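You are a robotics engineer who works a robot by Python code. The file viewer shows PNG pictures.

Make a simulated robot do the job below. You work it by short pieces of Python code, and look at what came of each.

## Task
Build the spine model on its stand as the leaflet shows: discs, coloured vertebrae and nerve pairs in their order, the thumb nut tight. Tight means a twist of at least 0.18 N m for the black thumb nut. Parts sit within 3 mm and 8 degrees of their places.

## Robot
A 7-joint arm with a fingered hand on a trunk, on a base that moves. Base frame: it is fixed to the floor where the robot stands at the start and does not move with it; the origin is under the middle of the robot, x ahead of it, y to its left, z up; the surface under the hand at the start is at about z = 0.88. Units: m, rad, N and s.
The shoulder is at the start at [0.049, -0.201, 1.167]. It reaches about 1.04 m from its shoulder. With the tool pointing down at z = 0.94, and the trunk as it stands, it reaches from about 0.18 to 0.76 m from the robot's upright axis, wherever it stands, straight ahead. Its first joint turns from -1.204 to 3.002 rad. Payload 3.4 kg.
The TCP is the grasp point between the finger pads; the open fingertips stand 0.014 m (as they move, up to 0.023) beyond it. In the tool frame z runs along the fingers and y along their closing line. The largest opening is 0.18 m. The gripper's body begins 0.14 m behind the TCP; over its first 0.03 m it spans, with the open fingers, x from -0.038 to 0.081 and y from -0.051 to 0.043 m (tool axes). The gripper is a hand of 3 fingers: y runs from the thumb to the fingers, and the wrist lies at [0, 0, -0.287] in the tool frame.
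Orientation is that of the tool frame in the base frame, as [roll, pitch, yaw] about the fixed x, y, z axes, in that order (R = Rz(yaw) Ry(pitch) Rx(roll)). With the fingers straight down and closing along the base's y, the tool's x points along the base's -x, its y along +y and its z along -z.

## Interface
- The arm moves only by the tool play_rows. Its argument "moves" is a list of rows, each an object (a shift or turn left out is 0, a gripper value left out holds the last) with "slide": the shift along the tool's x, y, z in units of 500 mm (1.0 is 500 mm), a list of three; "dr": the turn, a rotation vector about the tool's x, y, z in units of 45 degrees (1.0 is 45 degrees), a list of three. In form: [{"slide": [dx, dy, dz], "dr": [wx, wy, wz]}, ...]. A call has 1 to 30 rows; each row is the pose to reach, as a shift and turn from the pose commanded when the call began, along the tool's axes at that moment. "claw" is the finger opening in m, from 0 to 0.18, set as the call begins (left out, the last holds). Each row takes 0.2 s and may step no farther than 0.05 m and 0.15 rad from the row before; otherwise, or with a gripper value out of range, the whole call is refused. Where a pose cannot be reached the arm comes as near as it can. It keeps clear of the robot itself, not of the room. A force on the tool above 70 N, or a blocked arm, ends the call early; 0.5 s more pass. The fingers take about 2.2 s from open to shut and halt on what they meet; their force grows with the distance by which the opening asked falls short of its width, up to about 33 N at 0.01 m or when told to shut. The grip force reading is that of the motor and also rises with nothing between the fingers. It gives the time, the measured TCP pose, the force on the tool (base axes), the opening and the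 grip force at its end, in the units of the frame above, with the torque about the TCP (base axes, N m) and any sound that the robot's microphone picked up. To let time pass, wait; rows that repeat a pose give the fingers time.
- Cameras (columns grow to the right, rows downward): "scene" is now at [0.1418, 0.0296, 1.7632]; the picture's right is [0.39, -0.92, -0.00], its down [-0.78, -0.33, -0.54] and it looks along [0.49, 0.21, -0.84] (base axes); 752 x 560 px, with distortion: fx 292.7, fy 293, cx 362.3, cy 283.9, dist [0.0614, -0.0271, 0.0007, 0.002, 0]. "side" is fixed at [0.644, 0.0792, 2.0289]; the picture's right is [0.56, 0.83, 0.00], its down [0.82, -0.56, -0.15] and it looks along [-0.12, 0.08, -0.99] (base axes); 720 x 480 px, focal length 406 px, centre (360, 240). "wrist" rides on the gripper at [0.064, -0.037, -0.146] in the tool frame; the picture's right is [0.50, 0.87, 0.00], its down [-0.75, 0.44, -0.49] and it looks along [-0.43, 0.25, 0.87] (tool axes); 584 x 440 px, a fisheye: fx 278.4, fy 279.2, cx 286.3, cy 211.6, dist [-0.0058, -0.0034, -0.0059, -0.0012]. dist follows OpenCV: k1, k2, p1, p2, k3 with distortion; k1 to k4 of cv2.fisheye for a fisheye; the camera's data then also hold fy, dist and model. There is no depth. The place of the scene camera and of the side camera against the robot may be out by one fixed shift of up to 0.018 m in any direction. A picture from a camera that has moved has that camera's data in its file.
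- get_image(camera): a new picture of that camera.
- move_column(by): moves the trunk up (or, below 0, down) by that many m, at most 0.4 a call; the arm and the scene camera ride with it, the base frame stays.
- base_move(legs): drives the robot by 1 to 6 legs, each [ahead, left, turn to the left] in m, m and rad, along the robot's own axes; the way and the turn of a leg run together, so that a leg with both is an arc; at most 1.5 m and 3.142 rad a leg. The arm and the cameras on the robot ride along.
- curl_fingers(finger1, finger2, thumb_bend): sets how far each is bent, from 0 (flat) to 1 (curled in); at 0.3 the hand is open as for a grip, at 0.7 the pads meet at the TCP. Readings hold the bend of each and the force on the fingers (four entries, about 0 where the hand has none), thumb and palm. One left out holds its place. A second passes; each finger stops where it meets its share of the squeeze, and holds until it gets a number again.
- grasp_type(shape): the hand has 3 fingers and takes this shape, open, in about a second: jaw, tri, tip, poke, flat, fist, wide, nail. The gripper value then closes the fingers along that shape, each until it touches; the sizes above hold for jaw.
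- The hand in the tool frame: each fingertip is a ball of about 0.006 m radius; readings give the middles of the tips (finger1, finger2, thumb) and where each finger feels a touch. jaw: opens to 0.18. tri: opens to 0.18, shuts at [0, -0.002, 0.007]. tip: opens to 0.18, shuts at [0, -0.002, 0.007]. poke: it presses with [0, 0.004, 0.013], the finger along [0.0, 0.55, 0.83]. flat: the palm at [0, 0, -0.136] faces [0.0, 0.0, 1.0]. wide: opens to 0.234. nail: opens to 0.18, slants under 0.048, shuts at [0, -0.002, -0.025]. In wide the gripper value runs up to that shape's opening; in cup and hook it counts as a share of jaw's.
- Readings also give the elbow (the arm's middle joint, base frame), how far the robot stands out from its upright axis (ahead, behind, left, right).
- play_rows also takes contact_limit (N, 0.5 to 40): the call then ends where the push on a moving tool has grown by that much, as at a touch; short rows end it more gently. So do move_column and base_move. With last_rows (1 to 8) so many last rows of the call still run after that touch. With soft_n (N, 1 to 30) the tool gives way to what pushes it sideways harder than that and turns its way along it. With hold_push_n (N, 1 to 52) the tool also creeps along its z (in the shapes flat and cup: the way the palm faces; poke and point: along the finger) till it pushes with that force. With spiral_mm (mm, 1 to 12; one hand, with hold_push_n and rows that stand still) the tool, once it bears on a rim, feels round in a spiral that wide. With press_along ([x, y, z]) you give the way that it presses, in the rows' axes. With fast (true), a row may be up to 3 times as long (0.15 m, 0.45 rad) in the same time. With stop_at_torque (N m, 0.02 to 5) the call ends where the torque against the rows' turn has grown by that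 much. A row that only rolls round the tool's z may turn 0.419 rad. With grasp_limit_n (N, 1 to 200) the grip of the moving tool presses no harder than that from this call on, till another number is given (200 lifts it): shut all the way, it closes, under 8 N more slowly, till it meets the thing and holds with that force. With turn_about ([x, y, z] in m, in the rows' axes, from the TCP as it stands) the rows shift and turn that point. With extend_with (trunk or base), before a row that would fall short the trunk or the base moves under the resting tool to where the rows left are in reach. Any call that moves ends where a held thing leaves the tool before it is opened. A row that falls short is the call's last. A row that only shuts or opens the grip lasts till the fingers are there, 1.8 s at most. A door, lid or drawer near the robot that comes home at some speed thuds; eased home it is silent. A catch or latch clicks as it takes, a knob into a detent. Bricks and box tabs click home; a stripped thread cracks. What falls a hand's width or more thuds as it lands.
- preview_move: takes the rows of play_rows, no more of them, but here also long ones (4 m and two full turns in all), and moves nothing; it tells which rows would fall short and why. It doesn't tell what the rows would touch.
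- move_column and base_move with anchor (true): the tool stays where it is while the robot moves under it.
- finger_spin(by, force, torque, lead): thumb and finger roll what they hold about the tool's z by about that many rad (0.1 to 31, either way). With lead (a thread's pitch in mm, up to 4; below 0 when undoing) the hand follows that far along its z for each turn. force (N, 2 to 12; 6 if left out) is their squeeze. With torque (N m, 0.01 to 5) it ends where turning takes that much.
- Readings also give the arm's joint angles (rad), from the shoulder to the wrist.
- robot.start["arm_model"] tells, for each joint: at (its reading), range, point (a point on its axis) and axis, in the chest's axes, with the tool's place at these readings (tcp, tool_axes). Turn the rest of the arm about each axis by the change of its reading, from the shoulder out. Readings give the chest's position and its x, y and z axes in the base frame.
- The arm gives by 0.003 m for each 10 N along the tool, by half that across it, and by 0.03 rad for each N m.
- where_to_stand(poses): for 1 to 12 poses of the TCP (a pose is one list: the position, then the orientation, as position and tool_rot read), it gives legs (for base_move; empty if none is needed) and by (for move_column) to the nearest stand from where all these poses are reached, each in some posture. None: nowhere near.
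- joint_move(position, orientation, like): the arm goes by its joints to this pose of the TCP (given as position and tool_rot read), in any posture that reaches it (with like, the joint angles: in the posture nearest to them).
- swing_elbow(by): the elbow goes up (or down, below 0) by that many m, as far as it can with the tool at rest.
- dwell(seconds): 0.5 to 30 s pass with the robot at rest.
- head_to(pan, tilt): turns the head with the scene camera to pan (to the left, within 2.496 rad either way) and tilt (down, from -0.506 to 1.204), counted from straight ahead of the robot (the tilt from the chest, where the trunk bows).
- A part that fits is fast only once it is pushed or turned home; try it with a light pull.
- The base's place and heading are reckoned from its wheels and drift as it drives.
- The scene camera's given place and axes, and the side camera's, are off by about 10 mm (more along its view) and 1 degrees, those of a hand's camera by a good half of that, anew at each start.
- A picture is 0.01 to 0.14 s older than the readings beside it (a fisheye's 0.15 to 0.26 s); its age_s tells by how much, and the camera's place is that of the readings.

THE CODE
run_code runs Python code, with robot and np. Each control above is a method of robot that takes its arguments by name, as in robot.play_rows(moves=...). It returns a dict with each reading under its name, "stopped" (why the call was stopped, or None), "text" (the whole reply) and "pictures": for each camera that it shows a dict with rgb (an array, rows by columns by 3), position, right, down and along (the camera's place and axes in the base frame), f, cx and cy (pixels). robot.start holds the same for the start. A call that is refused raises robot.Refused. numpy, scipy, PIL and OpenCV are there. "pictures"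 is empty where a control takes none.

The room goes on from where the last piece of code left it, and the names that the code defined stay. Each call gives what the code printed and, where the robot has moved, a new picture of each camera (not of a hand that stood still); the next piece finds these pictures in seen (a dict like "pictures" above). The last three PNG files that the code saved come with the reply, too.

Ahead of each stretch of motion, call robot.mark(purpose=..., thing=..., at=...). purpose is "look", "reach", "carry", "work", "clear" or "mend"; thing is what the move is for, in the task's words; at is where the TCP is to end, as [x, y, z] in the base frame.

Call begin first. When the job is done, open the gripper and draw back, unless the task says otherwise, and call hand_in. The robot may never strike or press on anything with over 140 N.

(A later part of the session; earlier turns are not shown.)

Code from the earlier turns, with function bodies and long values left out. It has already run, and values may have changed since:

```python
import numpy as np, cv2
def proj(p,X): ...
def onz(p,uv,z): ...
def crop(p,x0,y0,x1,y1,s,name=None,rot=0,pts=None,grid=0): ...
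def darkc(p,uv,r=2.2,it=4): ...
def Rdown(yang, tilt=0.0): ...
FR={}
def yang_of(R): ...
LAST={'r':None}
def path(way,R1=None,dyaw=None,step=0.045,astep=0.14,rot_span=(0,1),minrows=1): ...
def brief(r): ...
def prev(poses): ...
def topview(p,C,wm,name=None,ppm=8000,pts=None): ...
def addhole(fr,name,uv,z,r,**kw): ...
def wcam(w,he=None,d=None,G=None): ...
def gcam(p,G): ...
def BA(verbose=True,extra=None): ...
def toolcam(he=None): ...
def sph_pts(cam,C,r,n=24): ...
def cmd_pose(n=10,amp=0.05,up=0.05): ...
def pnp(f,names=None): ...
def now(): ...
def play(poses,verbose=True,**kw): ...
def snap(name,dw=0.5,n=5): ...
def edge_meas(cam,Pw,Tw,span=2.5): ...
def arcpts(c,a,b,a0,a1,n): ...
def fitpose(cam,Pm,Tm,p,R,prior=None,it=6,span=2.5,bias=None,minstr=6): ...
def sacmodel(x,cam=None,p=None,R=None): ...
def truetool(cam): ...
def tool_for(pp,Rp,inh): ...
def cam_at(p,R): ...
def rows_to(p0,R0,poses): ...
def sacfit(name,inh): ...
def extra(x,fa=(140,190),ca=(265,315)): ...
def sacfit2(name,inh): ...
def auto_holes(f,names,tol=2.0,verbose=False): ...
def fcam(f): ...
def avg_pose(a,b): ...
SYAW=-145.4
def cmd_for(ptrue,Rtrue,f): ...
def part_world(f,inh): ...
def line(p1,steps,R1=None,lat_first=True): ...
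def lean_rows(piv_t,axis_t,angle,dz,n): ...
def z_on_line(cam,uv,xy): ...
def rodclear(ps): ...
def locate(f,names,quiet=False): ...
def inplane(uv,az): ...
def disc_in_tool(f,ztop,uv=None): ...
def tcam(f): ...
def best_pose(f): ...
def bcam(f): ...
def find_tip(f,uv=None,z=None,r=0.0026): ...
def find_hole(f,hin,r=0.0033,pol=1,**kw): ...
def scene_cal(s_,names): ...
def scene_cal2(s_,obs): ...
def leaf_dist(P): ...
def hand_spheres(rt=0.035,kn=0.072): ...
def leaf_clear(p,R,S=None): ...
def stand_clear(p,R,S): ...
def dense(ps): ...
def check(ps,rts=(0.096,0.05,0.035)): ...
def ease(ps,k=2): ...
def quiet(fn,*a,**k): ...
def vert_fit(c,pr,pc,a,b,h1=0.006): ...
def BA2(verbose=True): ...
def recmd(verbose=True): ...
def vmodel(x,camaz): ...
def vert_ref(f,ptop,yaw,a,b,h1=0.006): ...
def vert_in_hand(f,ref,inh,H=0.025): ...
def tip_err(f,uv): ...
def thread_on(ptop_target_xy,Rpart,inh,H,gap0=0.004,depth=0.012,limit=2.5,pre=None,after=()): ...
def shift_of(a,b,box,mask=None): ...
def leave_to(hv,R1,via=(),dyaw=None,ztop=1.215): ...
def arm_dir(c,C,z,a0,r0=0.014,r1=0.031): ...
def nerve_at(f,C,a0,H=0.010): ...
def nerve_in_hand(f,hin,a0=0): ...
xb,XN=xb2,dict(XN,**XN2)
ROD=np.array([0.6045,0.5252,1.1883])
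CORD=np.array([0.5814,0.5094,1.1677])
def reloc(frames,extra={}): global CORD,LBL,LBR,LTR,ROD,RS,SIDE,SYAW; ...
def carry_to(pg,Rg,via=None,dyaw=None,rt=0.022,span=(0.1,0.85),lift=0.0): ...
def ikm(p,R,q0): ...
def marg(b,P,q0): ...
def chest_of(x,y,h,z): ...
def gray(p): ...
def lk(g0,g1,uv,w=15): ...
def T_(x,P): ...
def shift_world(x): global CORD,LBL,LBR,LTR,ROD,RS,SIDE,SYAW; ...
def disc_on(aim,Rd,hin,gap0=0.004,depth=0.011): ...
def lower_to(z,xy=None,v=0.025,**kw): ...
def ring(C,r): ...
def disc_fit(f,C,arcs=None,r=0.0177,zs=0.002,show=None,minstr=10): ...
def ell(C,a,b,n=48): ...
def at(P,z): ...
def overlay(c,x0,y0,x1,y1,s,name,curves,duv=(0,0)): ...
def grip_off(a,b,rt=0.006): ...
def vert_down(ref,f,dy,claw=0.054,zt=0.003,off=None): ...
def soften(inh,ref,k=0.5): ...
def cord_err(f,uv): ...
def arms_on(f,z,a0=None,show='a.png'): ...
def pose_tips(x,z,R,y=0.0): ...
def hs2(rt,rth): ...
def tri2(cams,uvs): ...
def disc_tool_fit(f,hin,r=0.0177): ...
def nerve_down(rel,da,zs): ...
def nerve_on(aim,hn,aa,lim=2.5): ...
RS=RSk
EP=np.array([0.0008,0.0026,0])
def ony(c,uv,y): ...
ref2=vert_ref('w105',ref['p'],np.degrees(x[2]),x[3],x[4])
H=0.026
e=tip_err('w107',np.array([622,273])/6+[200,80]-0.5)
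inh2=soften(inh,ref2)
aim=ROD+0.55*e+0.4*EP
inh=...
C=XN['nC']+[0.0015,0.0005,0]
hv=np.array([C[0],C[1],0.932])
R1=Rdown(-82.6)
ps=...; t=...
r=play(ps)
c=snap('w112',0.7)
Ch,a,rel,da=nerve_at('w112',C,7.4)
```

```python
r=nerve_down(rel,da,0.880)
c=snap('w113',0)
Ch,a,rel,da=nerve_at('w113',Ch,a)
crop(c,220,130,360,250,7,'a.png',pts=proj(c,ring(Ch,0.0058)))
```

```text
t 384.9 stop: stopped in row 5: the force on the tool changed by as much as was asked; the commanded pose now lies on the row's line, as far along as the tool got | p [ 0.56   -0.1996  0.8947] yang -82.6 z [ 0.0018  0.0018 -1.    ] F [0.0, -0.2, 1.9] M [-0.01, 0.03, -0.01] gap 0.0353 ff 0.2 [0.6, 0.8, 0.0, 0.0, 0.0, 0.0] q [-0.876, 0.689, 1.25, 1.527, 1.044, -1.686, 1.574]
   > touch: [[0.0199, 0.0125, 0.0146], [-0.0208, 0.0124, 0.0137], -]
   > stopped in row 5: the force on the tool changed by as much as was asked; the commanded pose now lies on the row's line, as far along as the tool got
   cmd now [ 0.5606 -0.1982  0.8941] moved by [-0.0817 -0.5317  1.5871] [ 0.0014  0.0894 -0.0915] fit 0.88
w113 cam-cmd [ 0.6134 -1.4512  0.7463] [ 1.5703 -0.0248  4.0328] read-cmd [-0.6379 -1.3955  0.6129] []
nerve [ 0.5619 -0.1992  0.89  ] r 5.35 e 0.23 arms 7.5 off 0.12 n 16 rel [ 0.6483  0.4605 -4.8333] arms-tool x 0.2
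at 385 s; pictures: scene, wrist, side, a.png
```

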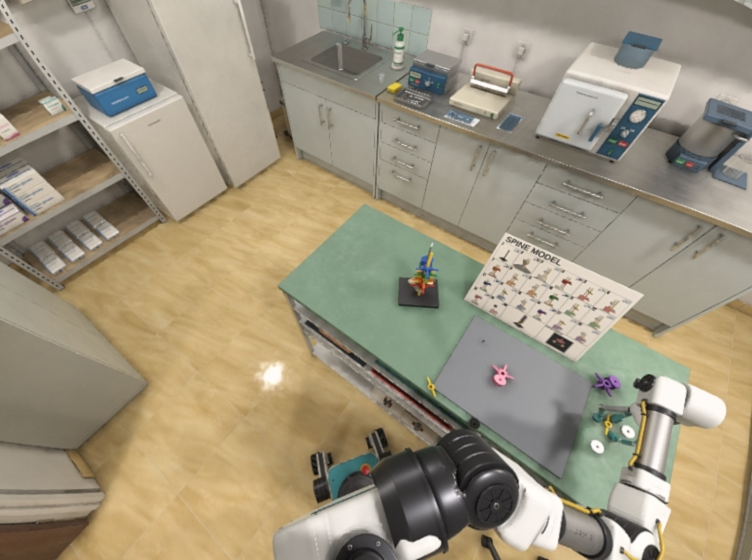

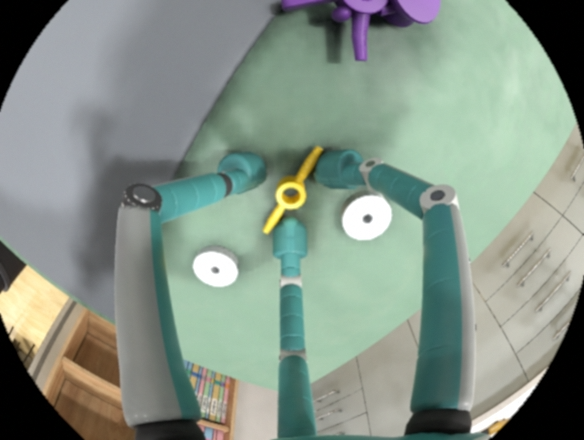

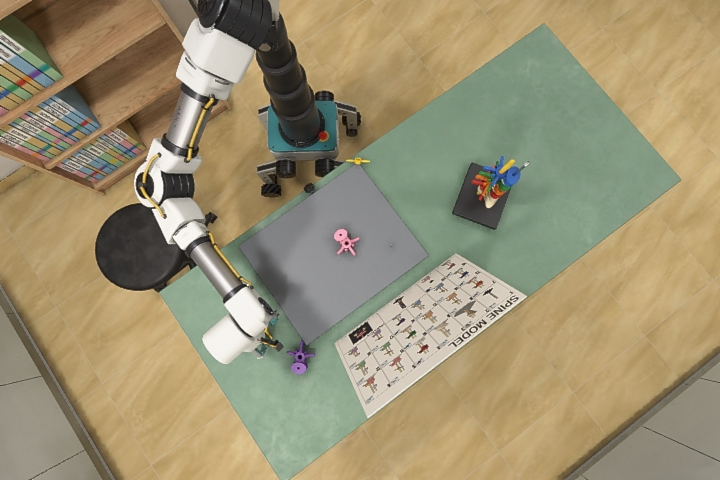

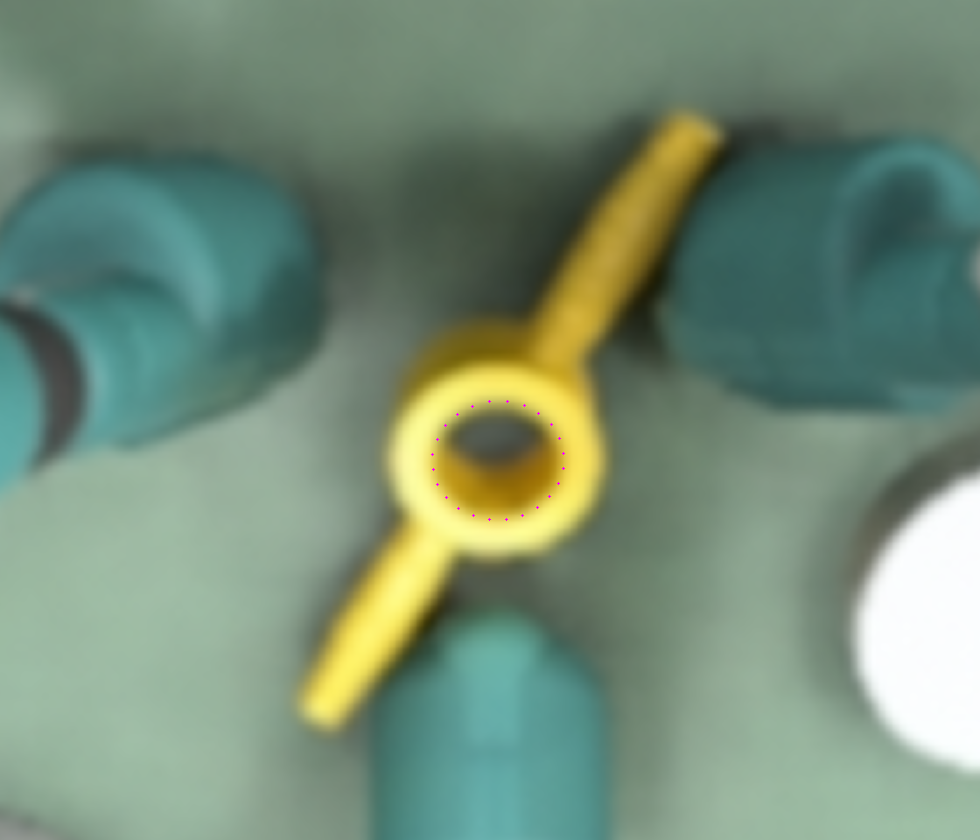

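```python
p0,R0=now(); pz=p0+[0,0,0.0004]
r=play([(pz,R0)]*6,claw=0,grasp_limit_n=4.5)
if min(np.array(r['finger forces'])[[0,1,4]])<2: r=play([now()]*3)
c=snap('w114',0); hn,aa=nerve_in_hand('w114',np.array([0,-0.001,0.0052])); crop(c,220,130,360,250,7,'b.png')
Rn=Rdown(SYAW+180+aa); pg=CORD+[0.0,0.002,0.058]-Rn@hn; p0=now()[0]
ps=carry_to(pg,Rn,via=[p0+[0.0,0.003,0.022],[0.555,-0.08,0.99],[0.555,0.14,1.11],[0.57,0.41,pg[2]+0.002]],rt=0.015)
assert min(np.array(r['finger forces'])[[0,1,4]])>2 and abs(aa)<6
robot.mark(purpose='carry',thing='nerve pair',at=[float(CORD[0]),float(CORD[1]),1.108])
r=play(ps)
c=snap('w115',0.8)
hn,aa=nerve_in_hand('w115',hn)
u=proj(bcam('w115'),np.array([ROD,CORD])); print(u)
crop(c,240,120,350,240,9,'a.png',pts=u)
```

```text
t 386.8 stop: None | p [ 0.5602 -0.1977  0.8955] yang -82.6 z [ 0.0018  0.0018 -1.    ] F [-0.5, -0.6, -0.1] M [-0.02, -0.02, 0.04] gap 0.0151 ff 4.4 [4.6, 4.0, 0.1, 0.0, 4.9, 0.1] q [-0.876, 0.688, 1.251, 1.534, 1.044, -1.688, 1.578]
   > mean force: [0.21, -0.05, 0.14]
   > touch: [[0.0078, 0.0042, 0.0078], [-0.0077, 0.0041, 0.0072], [-0.0005, -0.0096, 0.0064]]
w114 cam-cmd [-0.5492 -1.138   0.7966] [ 1.9544 -0.5756  3.0717] read-cmd [-0.4379  0.5045  1.0129] ['mean force: [0.21, -0.05, 0.14]']
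nerve in tool [ 0.6194 -0.9836  5.2   ] r 5.44 e 0.09 arms 0.7 mid off [ 0.     -0.2056]
22 every row is in reach
 r 0.015 stand 0.032 leaf 0.1465
t 392.4 stop: None | p [0.5804 0.5113 1.2294] yang 35.3 z [-0.0019 -0.0001 -1.    ] F [0.5, 0.0, -0.8] M [0.03, 0.0, 0.01] gap 0.0153 ff 4.8 [4.9, 4.0, 0.0, 0.1, 5.4, 0.0] q [-0.848, 2.176, 0.988, 1.524, 1.948, -1.623, 0.836]
   > touch: [[0.0082, 0.0044, 0.0076], [-0.0084, 0.0038, 0.0073], [-0.0003, -0.0103, 0.0068]]
w115 cam-cmd [-0.2231  1.3301 -0.2084] [2.0932 0.7557 3.0387] read-cmd [-0.5764  0.7001 -0.9929] ['mean force: [0.05, 0.01, -0.05]']
nerve in tool [ 1.0065 -1.6603  5.2   ] r 5.69 e 0.08 arms 0.3 mid off [-0.     -0.2657]
[[316.6991 191.6446]
 [285.1384 164.6774]]
at 393 s; pictures: scene, wrist, side, b.png, a.png
```

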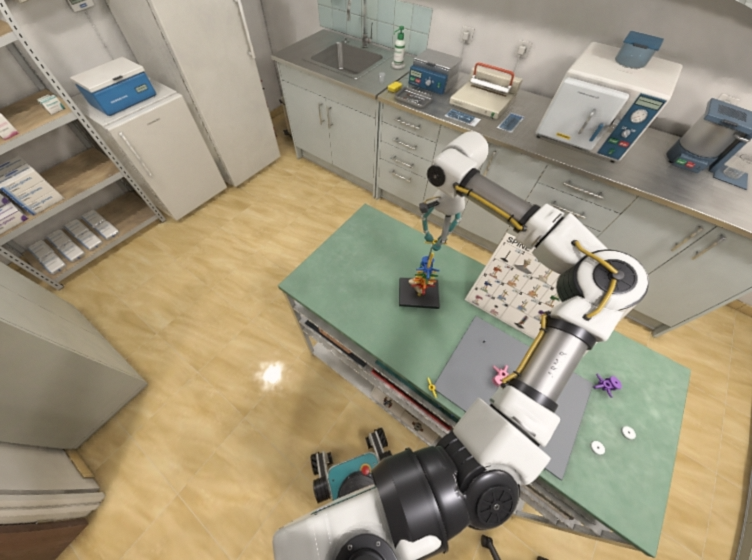

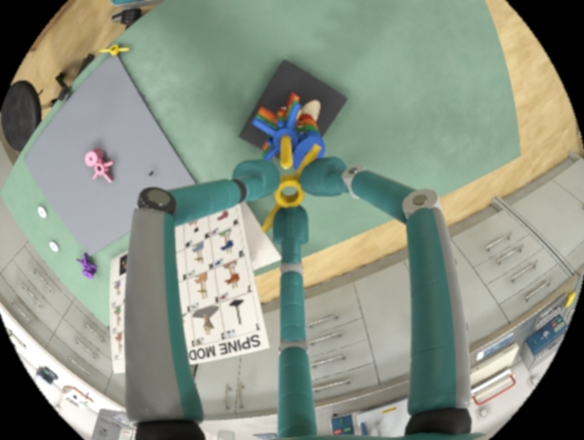

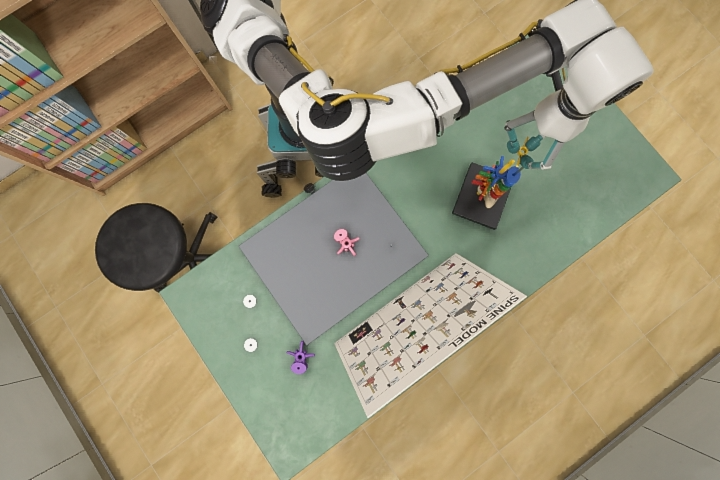

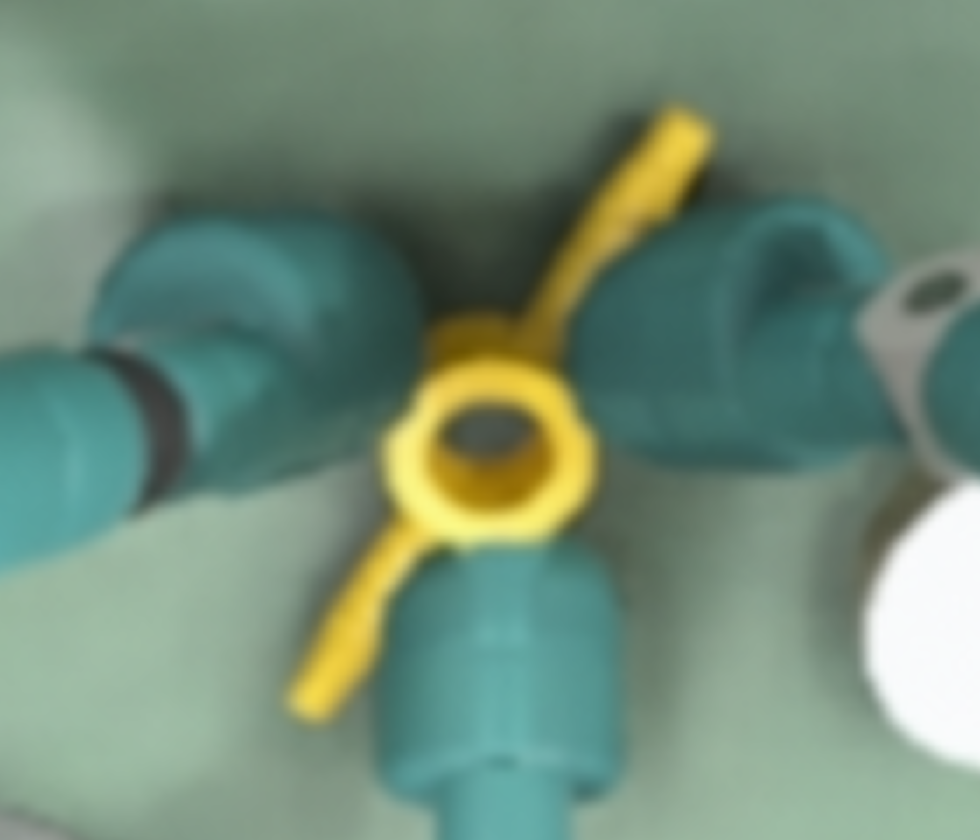

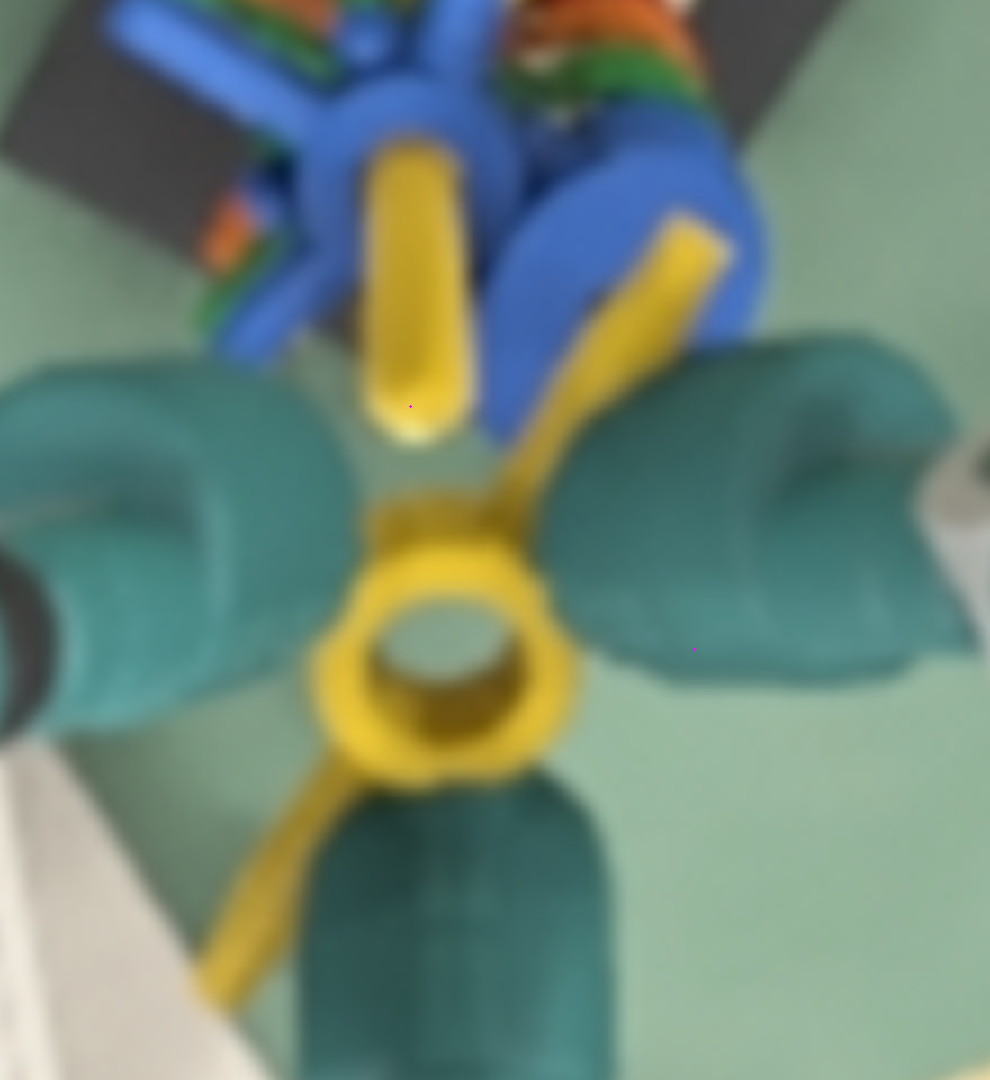

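```python
e=cord_err('w115',[285.9,165.2])
aim=CORD+0.5*(e+[-0.0006,0.0009,0])+0.5*np.array([-0.0003,0.0019,0]); print(aim-CORD)
r=nerve_on(aim,hn,aa)
c=snap('w116',0); crop(c,240,130,350,240,9,'a.png')
```

```text
cord tip minus CORD [ 0.8153 -0.311   0.    ]
[-0.      0.0012  0.    ]
t 397.4 stop: None | p [0.5812 0.5103 1.1603] yang 34.7 z [-0.0038  0.001  -1.    ] F [0.2, -0.1, -0.3] M [-0.01, 0.0, 0.02] gap 0.0154 ff 4.4 [4.5, 3.8, 0.1, 0.0, 5.2, 0.1] q [-0.885, 2.152, 0.881, 1.599, 1.92, -1.471, 0.859]
   > touch: [[0.0072, 0.0041, 0.0074], [-0.008, 0.0035, 0.0066], [0.0002, -0.01, 0.0069]]
w116 cam-cmd [ 0.4735 -0.5748 -0.7666] [1.7494 3.2647 0.859 ] read-cmd [-0.4111 -0.0039 -0.1929] []
at 397 s; pictures: scene, wrist, side, a.png
```

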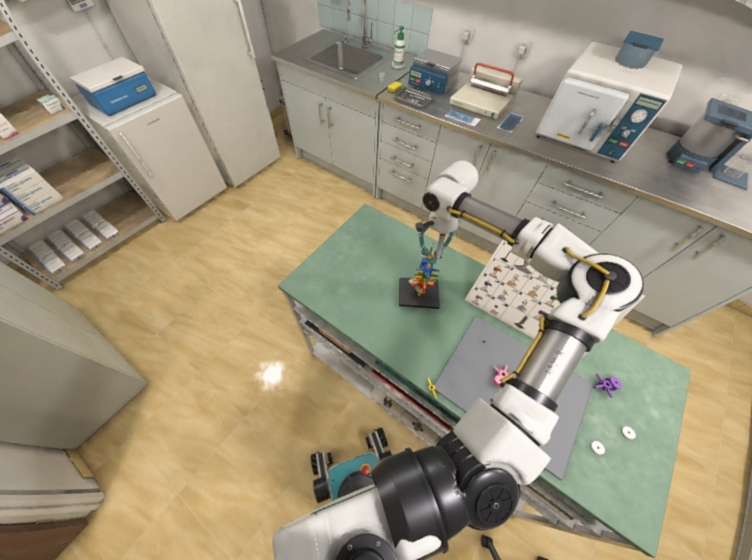

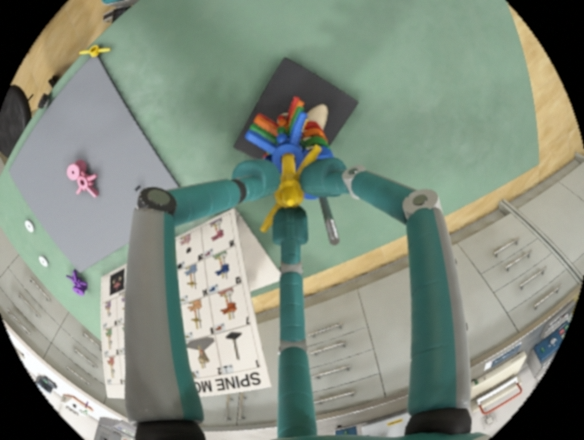

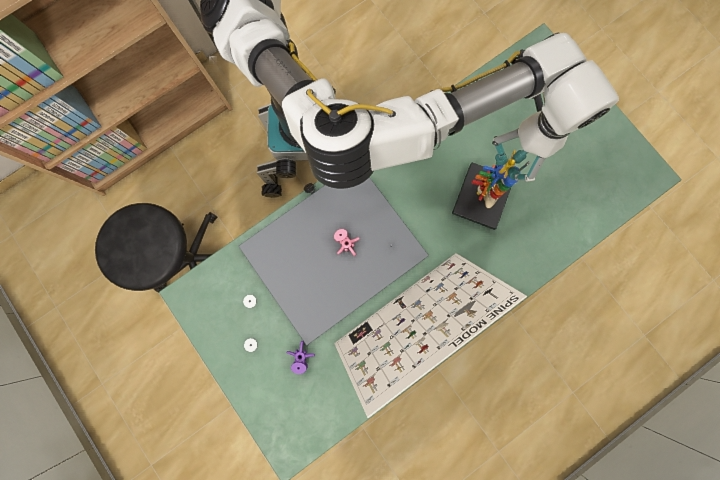

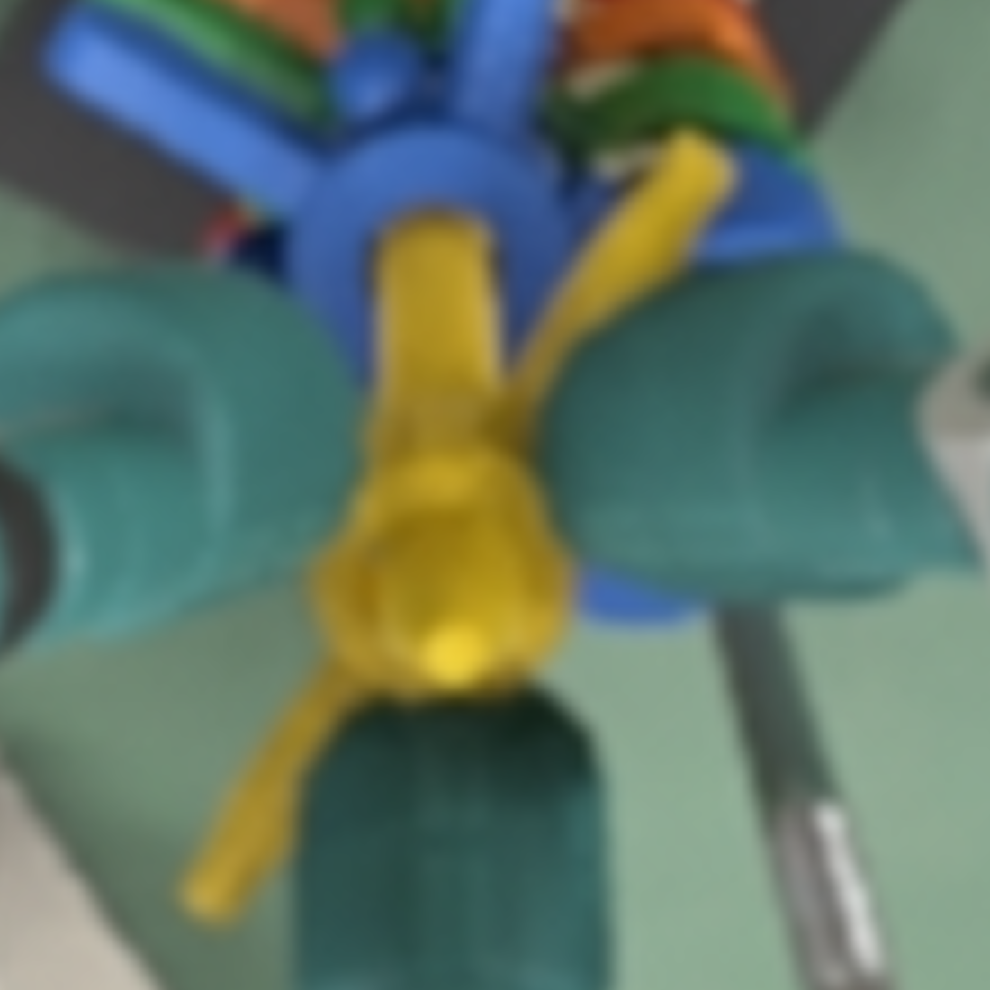

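```python
print(now())
r=lower_to(1.119)
r=play(line(now()[0],[0.0014]*9),contact_limit=2.5)
print(now())
```

```text
(array([0.5816, 0.5103, 1.1605]), array([[-0.5705,  0.8213, -0.    ],
       [ 0.8213,  0.5705,  0.    ],
       [ 0.    , -0.    , -1.    ]]))
t 398.4 stop: None | p [0.5812 0.5103 1.1191] yang 34.7 z [-0.0038  0.001  -1.    ] F [-0.6, 1.8, -0.1] M [0.01, 0.04, -0.01] gap 0.0154 ff 4.4 [5.2, 3.7, 0.0, 0.1, 5.2, 0.1] q [-0.897, 2.159, 0.794, 1.627, 1.915, -1.367, 0.86]
   > touch: [[0.0077, 0.0039, 0.0064], [-0.0079, 0.0031, 0.0074], [-0.0002, -0.0101, 0.0063]]
t 400.6 stop: None | p [0.5804 0.5113 1.1079] yang 34.7 z [-0.003   0.0016 -1.    ] F [-0.1, 0.0, 2.6] M [0.02, -0.03, 0.02] gap 0.0155 ff 4.8 [6.4, 4.1, 0.1, 0.0, 5.7, 0.0] q [-0.915, 2.159, 0.787, 1.632, 1.906, -1.34, 0.866]
   > touch: [[0.0079, 0.0047, 0.0089], [-0.0075, 0.0025, 0.0071], [0.0006, -0.0096, 0.0072]]
(array([0.5816, 0.5103, 1.1064]), array([[-0.5705,  0.8213, -0.    ],
       [ 0.8213,  0.5705,  0.    ],
       [ 0.    , -0.    , -1.    ]]))
at 401 s; pictures: scene, wrist, side
```

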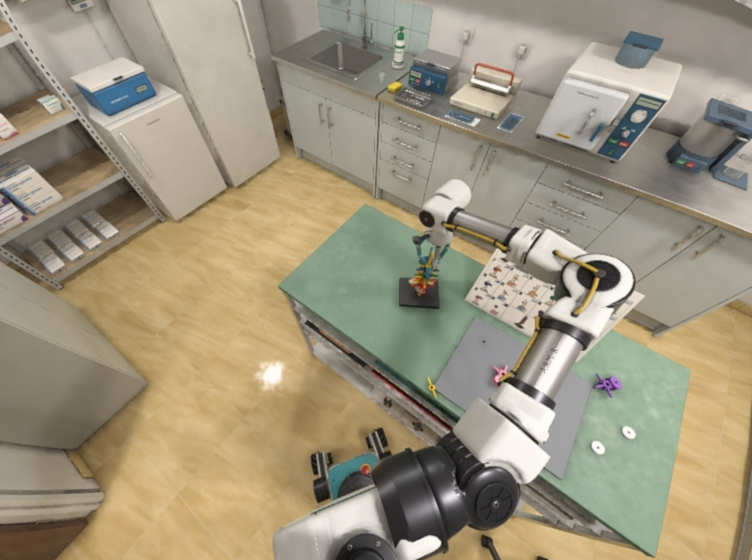

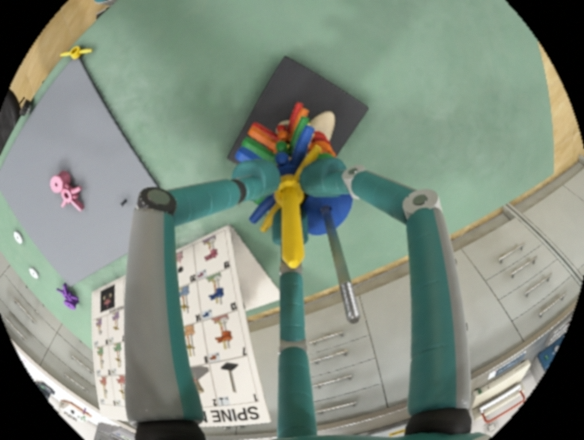

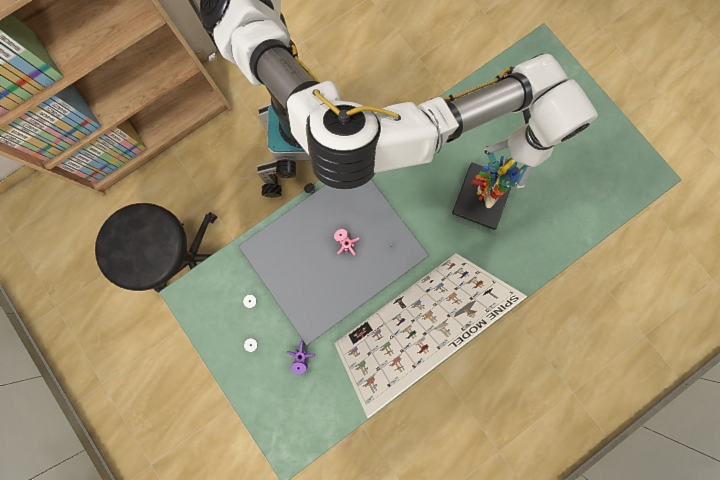

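```python
robot.mark(purpose='clear',thing='nerve pair',at=[float(v) for v in now()[0]+[0,0,0.001]])
r=play([(now()[0]+[0,0,0.0007],now()[1])]*2,claw=0.021)
r=play([now()],claw=0.046)
f=snap('w117',0)
print(arms_on('w117',1.098))
import inspect
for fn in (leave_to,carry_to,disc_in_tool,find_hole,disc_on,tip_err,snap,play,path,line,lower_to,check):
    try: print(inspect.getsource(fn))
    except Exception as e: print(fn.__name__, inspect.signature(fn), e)
```

```text
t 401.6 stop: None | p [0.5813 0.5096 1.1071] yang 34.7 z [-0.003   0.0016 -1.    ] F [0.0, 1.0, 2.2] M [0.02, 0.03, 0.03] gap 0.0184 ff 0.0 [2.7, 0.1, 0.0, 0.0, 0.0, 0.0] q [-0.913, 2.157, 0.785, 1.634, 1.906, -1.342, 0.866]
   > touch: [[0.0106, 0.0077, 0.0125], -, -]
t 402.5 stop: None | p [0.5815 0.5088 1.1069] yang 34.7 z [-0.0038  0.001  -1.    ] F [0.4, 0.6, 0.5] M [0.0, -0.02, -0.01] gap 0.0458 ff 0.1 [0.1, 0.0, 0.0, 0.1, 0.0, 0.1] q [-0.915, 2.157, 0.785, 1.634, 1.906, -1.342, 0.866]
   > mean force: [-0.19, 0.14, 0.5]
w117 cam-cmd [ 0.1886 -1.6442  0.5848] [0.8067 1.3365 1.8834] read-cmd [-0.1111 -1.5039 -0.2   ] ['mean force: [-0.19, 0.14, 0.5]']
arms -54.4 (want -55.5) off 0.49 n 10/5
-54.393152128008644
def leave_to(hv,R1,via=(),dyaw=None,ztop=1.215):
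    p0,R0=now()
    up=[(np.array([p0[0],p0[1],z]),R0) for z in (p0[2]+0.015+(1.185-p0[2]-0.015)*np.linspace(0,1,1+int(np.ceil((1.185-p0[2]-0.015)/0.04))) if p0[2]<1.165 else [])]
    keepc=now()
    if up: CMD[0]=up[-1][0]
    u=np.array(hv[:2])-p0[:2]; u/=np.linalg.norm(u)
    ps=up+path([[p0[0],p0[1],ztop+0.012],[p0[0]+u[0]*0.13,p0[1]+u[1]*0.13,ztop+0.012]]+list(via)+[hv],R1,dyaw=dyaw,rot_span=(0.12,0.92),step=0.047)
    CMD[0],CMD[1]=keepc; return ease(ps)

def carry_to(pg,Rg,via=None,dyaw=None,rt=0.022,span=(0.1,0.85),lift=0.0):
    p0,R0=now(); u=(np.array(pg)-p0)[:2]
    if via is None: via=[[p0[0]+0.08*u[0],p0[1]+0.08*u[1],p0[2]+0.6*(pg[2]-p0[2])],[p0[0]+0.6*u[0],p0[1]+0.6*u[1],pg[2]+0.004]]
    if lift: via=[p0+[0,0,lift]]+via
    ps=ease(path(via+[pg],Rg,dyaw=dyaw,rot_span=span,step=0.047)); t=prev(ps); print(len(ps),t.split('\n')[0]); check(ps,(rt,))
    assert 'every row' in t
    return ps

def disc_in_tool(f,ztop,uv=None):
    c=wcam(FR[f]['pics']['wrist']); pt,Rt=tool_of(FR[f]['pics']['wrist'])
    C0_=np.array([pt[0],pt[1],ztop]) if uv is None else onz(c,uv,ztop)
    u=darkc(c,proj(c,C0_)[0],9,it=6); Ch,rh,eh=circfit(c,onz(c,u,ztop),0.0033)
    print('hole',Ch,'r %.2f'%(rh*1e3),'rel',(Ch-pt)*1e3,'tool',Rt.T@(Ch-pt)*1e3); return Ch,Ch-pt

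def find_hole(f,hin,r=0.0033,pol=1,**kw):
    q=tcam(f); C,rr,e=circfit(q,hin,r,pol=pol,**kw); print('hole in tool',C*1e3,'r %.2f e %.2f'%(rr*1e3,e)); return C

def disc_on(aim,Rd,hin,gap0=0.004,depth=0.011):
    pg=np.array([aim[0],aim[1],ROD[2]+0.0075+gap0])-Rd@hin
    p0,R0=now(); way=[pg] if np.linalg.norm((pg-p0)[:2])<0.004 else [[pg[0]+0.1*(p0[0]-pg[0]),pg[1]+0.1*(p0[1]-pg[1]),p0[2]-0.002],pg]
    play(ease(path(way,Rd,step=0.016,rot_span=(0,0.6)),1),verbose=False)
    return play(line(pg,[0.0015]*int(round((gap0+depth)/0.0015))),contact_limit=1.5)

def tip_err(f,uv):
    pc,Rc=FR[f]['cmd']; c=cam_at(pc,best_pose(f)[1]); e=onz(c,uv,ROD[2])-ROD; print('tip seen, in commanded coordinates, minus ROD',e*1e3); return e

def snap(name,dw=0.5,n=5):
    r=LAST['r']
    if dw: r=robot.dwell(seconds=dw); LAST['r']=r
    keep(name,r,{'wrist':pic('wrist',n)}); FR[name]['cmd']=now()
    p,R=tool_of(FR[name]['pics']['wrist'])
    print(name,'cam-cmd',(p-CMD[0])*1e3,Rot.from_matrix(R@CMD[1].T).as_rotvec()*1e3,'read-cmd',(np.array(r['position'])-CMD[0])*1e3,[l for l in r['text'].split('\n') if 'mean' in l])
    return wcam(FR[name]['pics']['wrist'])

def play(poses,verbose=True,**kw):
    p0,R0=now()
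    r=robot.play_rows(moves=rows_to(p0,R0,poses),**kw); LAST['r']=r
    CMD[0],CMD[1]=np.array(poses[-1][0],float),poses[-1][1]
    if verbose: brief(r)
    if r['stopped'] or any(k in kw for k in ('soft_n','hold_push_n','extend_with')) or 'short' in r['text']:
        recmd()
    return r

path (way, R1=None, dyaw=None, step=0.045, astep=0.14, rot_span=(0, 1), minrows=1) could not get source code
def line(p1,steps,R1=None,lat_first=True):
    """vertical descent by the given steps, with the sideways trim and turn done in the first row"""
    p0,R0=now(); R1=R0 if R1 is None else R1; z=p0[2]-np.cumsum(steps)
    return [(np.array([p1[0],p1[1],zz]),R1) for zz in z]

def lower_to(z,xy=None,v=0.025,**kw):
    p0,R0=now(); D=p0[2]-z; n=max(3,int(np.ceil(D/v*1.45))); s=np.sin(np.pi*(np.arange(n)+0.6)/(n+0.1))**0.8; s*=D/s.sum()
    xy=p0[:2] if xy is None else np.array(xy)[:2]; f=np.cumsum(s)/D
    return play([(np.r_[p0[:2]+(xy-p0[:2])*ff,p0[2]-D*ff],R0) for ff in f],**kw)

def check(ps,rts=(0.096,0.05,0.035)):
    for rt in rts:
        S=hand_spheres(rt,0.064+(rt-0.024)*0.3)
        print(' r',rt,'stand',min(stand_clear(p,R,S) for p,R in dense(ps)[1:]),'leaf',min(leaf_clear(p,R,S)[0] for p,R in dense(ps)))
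at 403 s; pictures: scene, wrist, side, a.png
```

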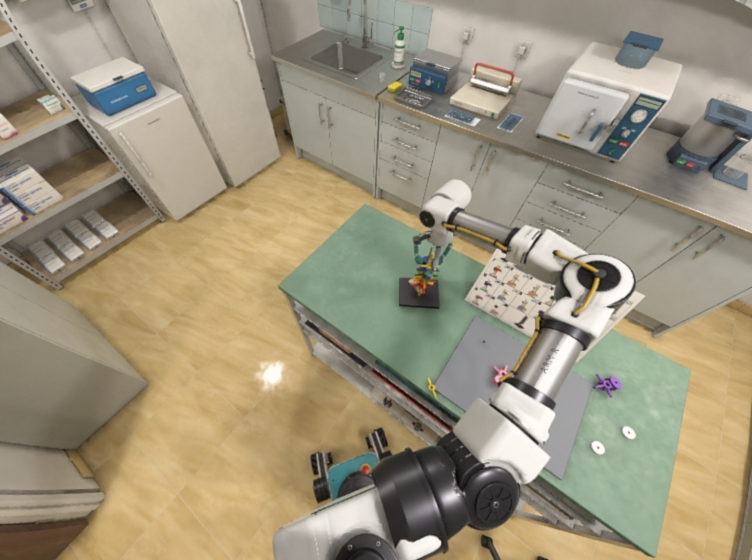

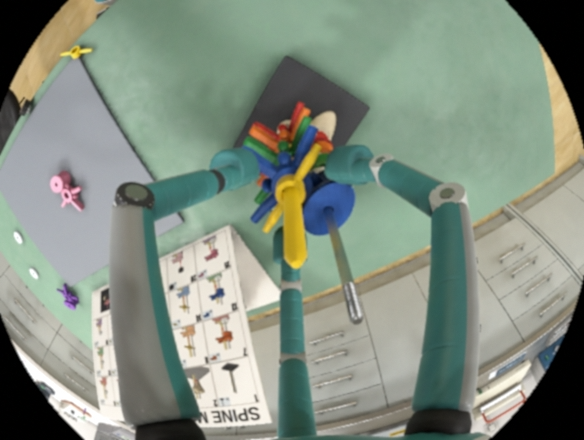

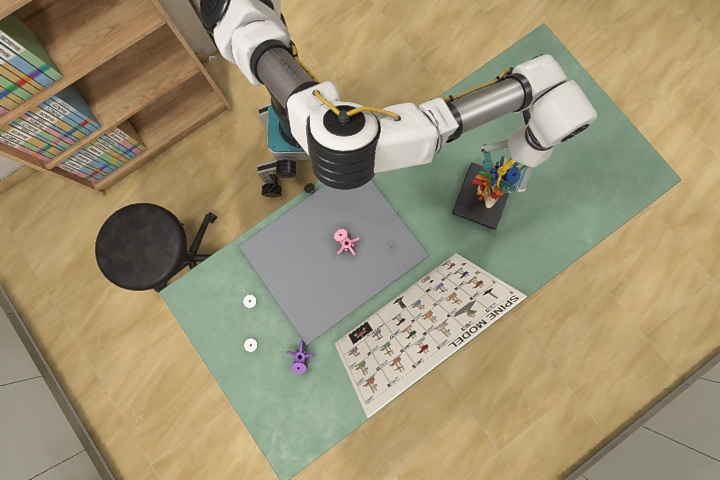

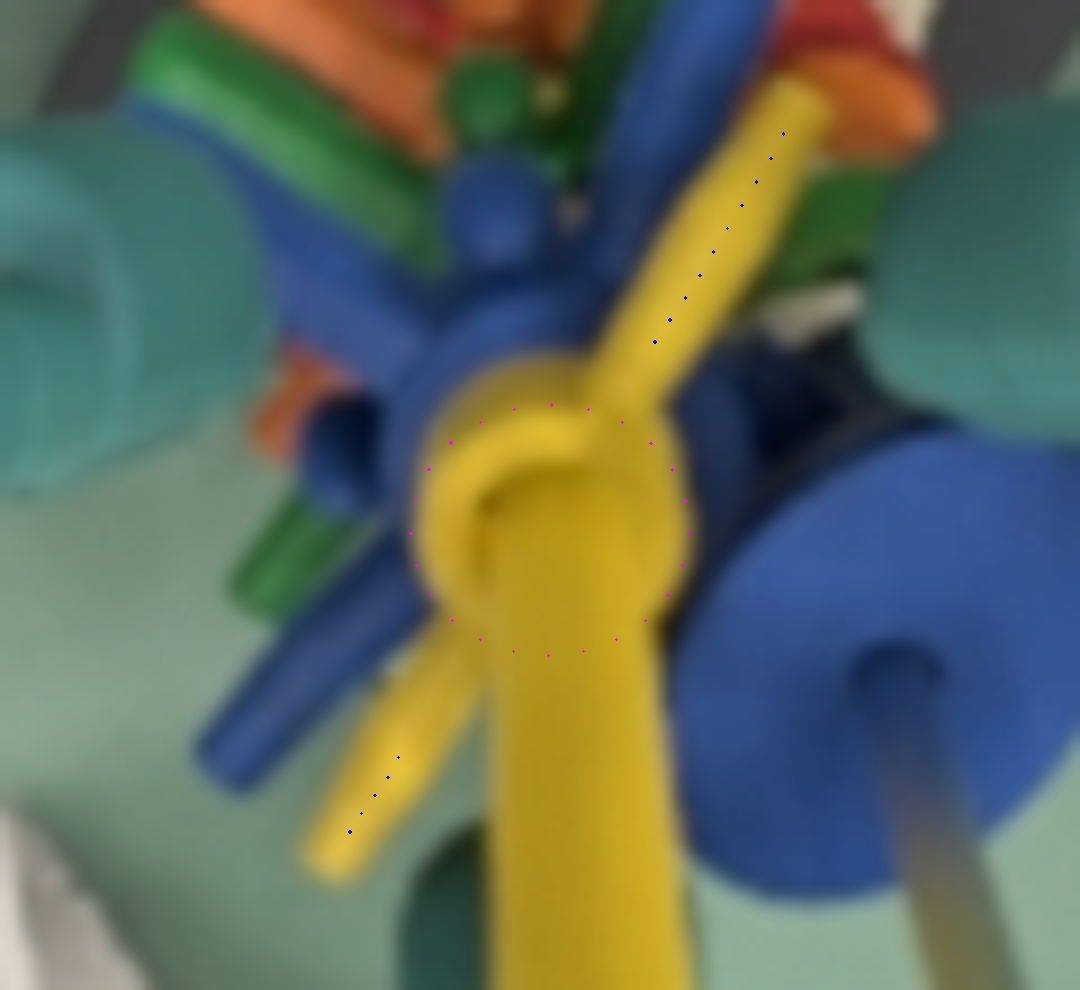

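```python
print({k:(np.round(v,4) if hasattr(v,'shape') else v) for k,v in XN.items()})
for k in list(FR)[-22:]:
    try: print(k,FR[k]['cmd'][0],round(yang_of(FR[k]['cmd'][1]),1))
    except Exception as e: print(k,e)
```

```text
{'dA': array([0.6422, 0.2875, 0.8944]), 'dC': array([0.4825, 0.3054, 0.8904]), 'dD': array([0.3679, 0.3434, 0.8871]), 'sac_r': array([0.5647, 0.2197, 0.9459]), 'sac_c': array([0.5926, 0.2206, 0.9399]), 'or_r': array([0.4597, 0.2158, 0.912 ]), 'or_c': array([0.4874, 0.2166, 0.9054]), 'pk_r': array([0.4632, 0.1179, 0.9121]), 'pk_c': array([0.4911, 0.1184, 0.9055]), 'bl_r': array([0.5581, 0.1192, 0.9119]), 'bl_c': array([0.5861, 0.12  , 0.9058]), 'rodtip': array([0.6029, 0.5247, 1.1879]), 'cordtip': array([0.5796, 0.509 , 1.1673]), 'cordbase': array([0.58  , 0.509 , 0.8971]), 'rodbase': array([0.6032, 0.5253, 0.8988]), 'c1': array([0.6901, 0.4896, 0.8963]), 'c2': array([0.5844, 0.4171, 0.895 ]), 'c3': array([0.4959, 0.5469, 0.8962]), 'c4': array([0.6026, 0.6212, 0.8926]), 'nE': array([0.3061, 0.2809, 0.8862]), 'dE': array([ 0.4732, -0.1922,  0.8873]), 'dF': array([ 0.5751, -0.2522,  0.8875]), 'pu_r': array([ 0.6987, -0.1721,  0.9056]), 'pu_c': array([ 0.6765, -0.1546,  0.9027]), 'rd_r': array([ 0.8339, -0.1165,  0.9048]), 'rd_c': array([ 0.8207, -0.1412,  0.8988]), 'gr_r': array([ 0.3766, -0.2512,  0.9047]), 'gr_c': array([ 0.3681, -0.2778,  0.8978]), 'nA': array([0.5599, 0.036 , 0.8966]), 'nB': array([0.4174, 0.0189, 0.8944]), 'nC': array([ 0.5575, -0.1999,  0.8885]), 'm1': array([ 0.6604, -0.1257,  0.8853]), 'l1': array([ 0.6989, -0.0619,  0.8838]), 'l2': array([0.6834, 0.3586, 0.8839]), 'nD': array([ 0.3382, -0.1192,  0.8975])}
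w96 [0.5795 0.5113 1.0726] 32.7
w97 [0.6438 0.288  0.9347] 0.0
w98 [0.6427 0.2877 0.9028] 0.0
w99 [0.641  0.288  0.9252] 0.0
w100 [0.6012 0.4998 1.2153] -25.5
w101 [0.6017 0.5269 1.1913] -25.5
w102 [0.602  0.5271 1.0791] -25.5
w103 [0.602  0.5271 1.0811] -25.5
w104 [0.5621 0.1212 0.975 ] 121.7
w105 [0.563  0.1196 0.9138] 121.7
w106 [0.563  0.1196 0.9352] 121.7
w107 [0.5956 0.4894 1.2294] -26.1
w108 [0.6    0.526  1.2058] -26.5
w109 [0.6    0.526  1.1658] -26.5
w110 [0.6001 0.5261 1.0985] -26.5
w111 [0.6001 0.5261 1.0985] -26.5
w112 [ 0.559  -0.1994  0.932 ] -82.6
w113 [ 0.5606 -0.1982  0.8941] -82.9
w114 [ 0.5606 -0.1982  0.8945] -82.9
w115 [0.5809 0.511  1.2305] 35.2
w116 [0.5816 0.5103 1.1605] 34.8
w117 [0.5816 0.5103 1.1071] 34.8
at 403 s; pictures: none, as the robot has not moved
```

```python
for f in ('w112','w113'):
    c=wcam(FR[f]['pics']['wrist'])
    for k in ('dE','dF'):
        C=np.r_[XN[k][:2],0.8885]; u=darkc(c,proj(c,C)[0],6,it=6); print(f,k,proj(c,C)[0],u,onz(c,u,0.8885))
B=(-0.1028,0.2633,1.0,1.344); q0=np.array(LAST['r']['joint angles'])
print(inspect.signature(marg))
for ya in (-85,-70,-55,-40,-25,-10,5,20,35):
    hv=np.array([0.577,-0.252,0.935]); ps=leave_to(hv,Rdown(ya),[[0.565,0.0,1.05]])
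    t=prev(ps); print(ya,len(ps),t.split('\n')[0][:150])
```

```text
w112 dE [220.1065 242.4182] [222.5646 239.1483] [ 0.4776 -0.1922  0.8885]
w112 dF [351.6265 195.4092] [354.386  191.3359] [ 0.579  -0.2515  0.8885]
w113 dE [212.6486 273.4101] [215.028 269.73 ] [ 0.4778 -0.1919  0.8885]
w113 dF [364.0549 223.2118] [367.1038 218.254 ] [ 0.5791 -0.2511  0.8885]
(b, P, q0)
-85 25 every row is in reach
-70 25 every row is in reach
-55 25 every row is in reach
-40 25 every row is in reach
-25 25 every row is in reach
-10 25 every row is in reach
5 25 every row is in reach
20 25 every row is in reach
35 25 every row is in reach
at 403 s; pictures: scene, wrist, side
```

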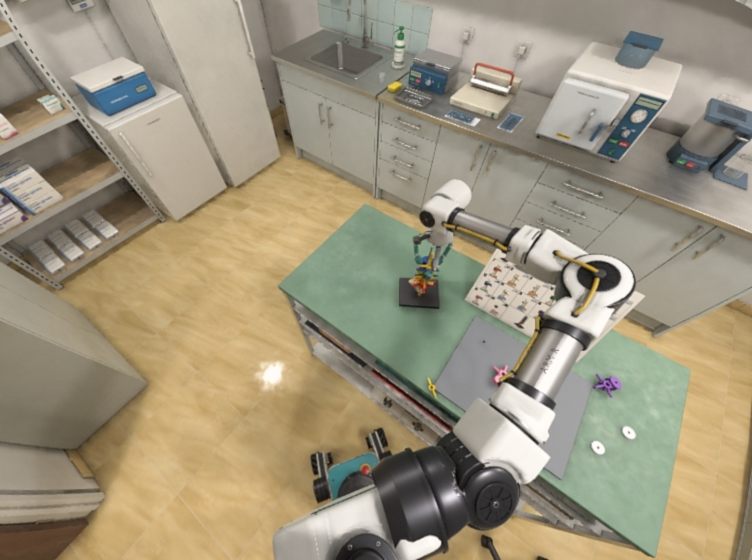

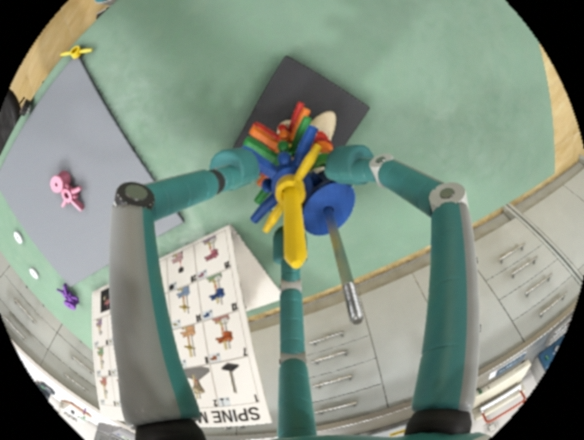

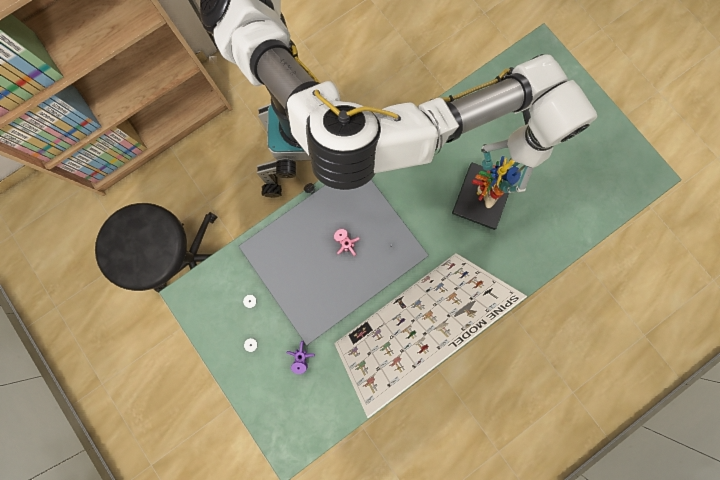

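```python
hv=np.array([0.578,-0.2515,0.929]); R1=Rdown(-25.5); ps=leave_to(hv,R1,[[0.565,0.0,1.05]])
t=prev(ps); print(t.split('\n')[0]); check(ps,(0.029,))
assert 'every row' in t
robot.mark(purpose='reach',thing='disc',at=[0.578,-0.2515,0.8965])
r=play(ps)
c=snap('w118'); Ch,rel=disc_in_tool('w118',0.8885)
u0=proj(c,Ch)[0].astype(int); overlay(c,u0[0]-70,u0[1]-60,u0[0]+70,u0[1]+60,6,'a.png',[(ell(Ch,0.0033,0.0033,16),'red'),(ell(Ch,0.0165,0.0165,32),'blue')])
```

```text
every row is in reach
 r 0.029 stand 0.015 leaf 0.136
t 408.8 stop: None | p [ 0.5778 -0.2506  0.9284] yang -25.3 z [-0.0014 -0.0016 -1.    ] F [0.2, 0.6, 0.4] M [0.0, 0.0, -0.02] gap 0.0457 ff 0.1 [0.0, 0.0, 0.0, 0.0, 0.0, 0.0] q [-0.948, 0.782, 1.346, 1.353, 1.096, -1.689, 0.456]
w118 cam-cmd [ 1.2214 -1.0855  1.1238] [-1.7099  0.5073  2.7149] read-cmd [-0.4  1.  -0.7] ['mean force: [-0.27, -0.12, -0.26]']
hole [ 0.5789 -0.2522  0.8885] r 3.19 rel [ -0.2735   0.3529 -41.6238] tool [ 0.2752 -0.4097 41.6233]
at 409 s; pictures: scene, wrist, side, a.png
```

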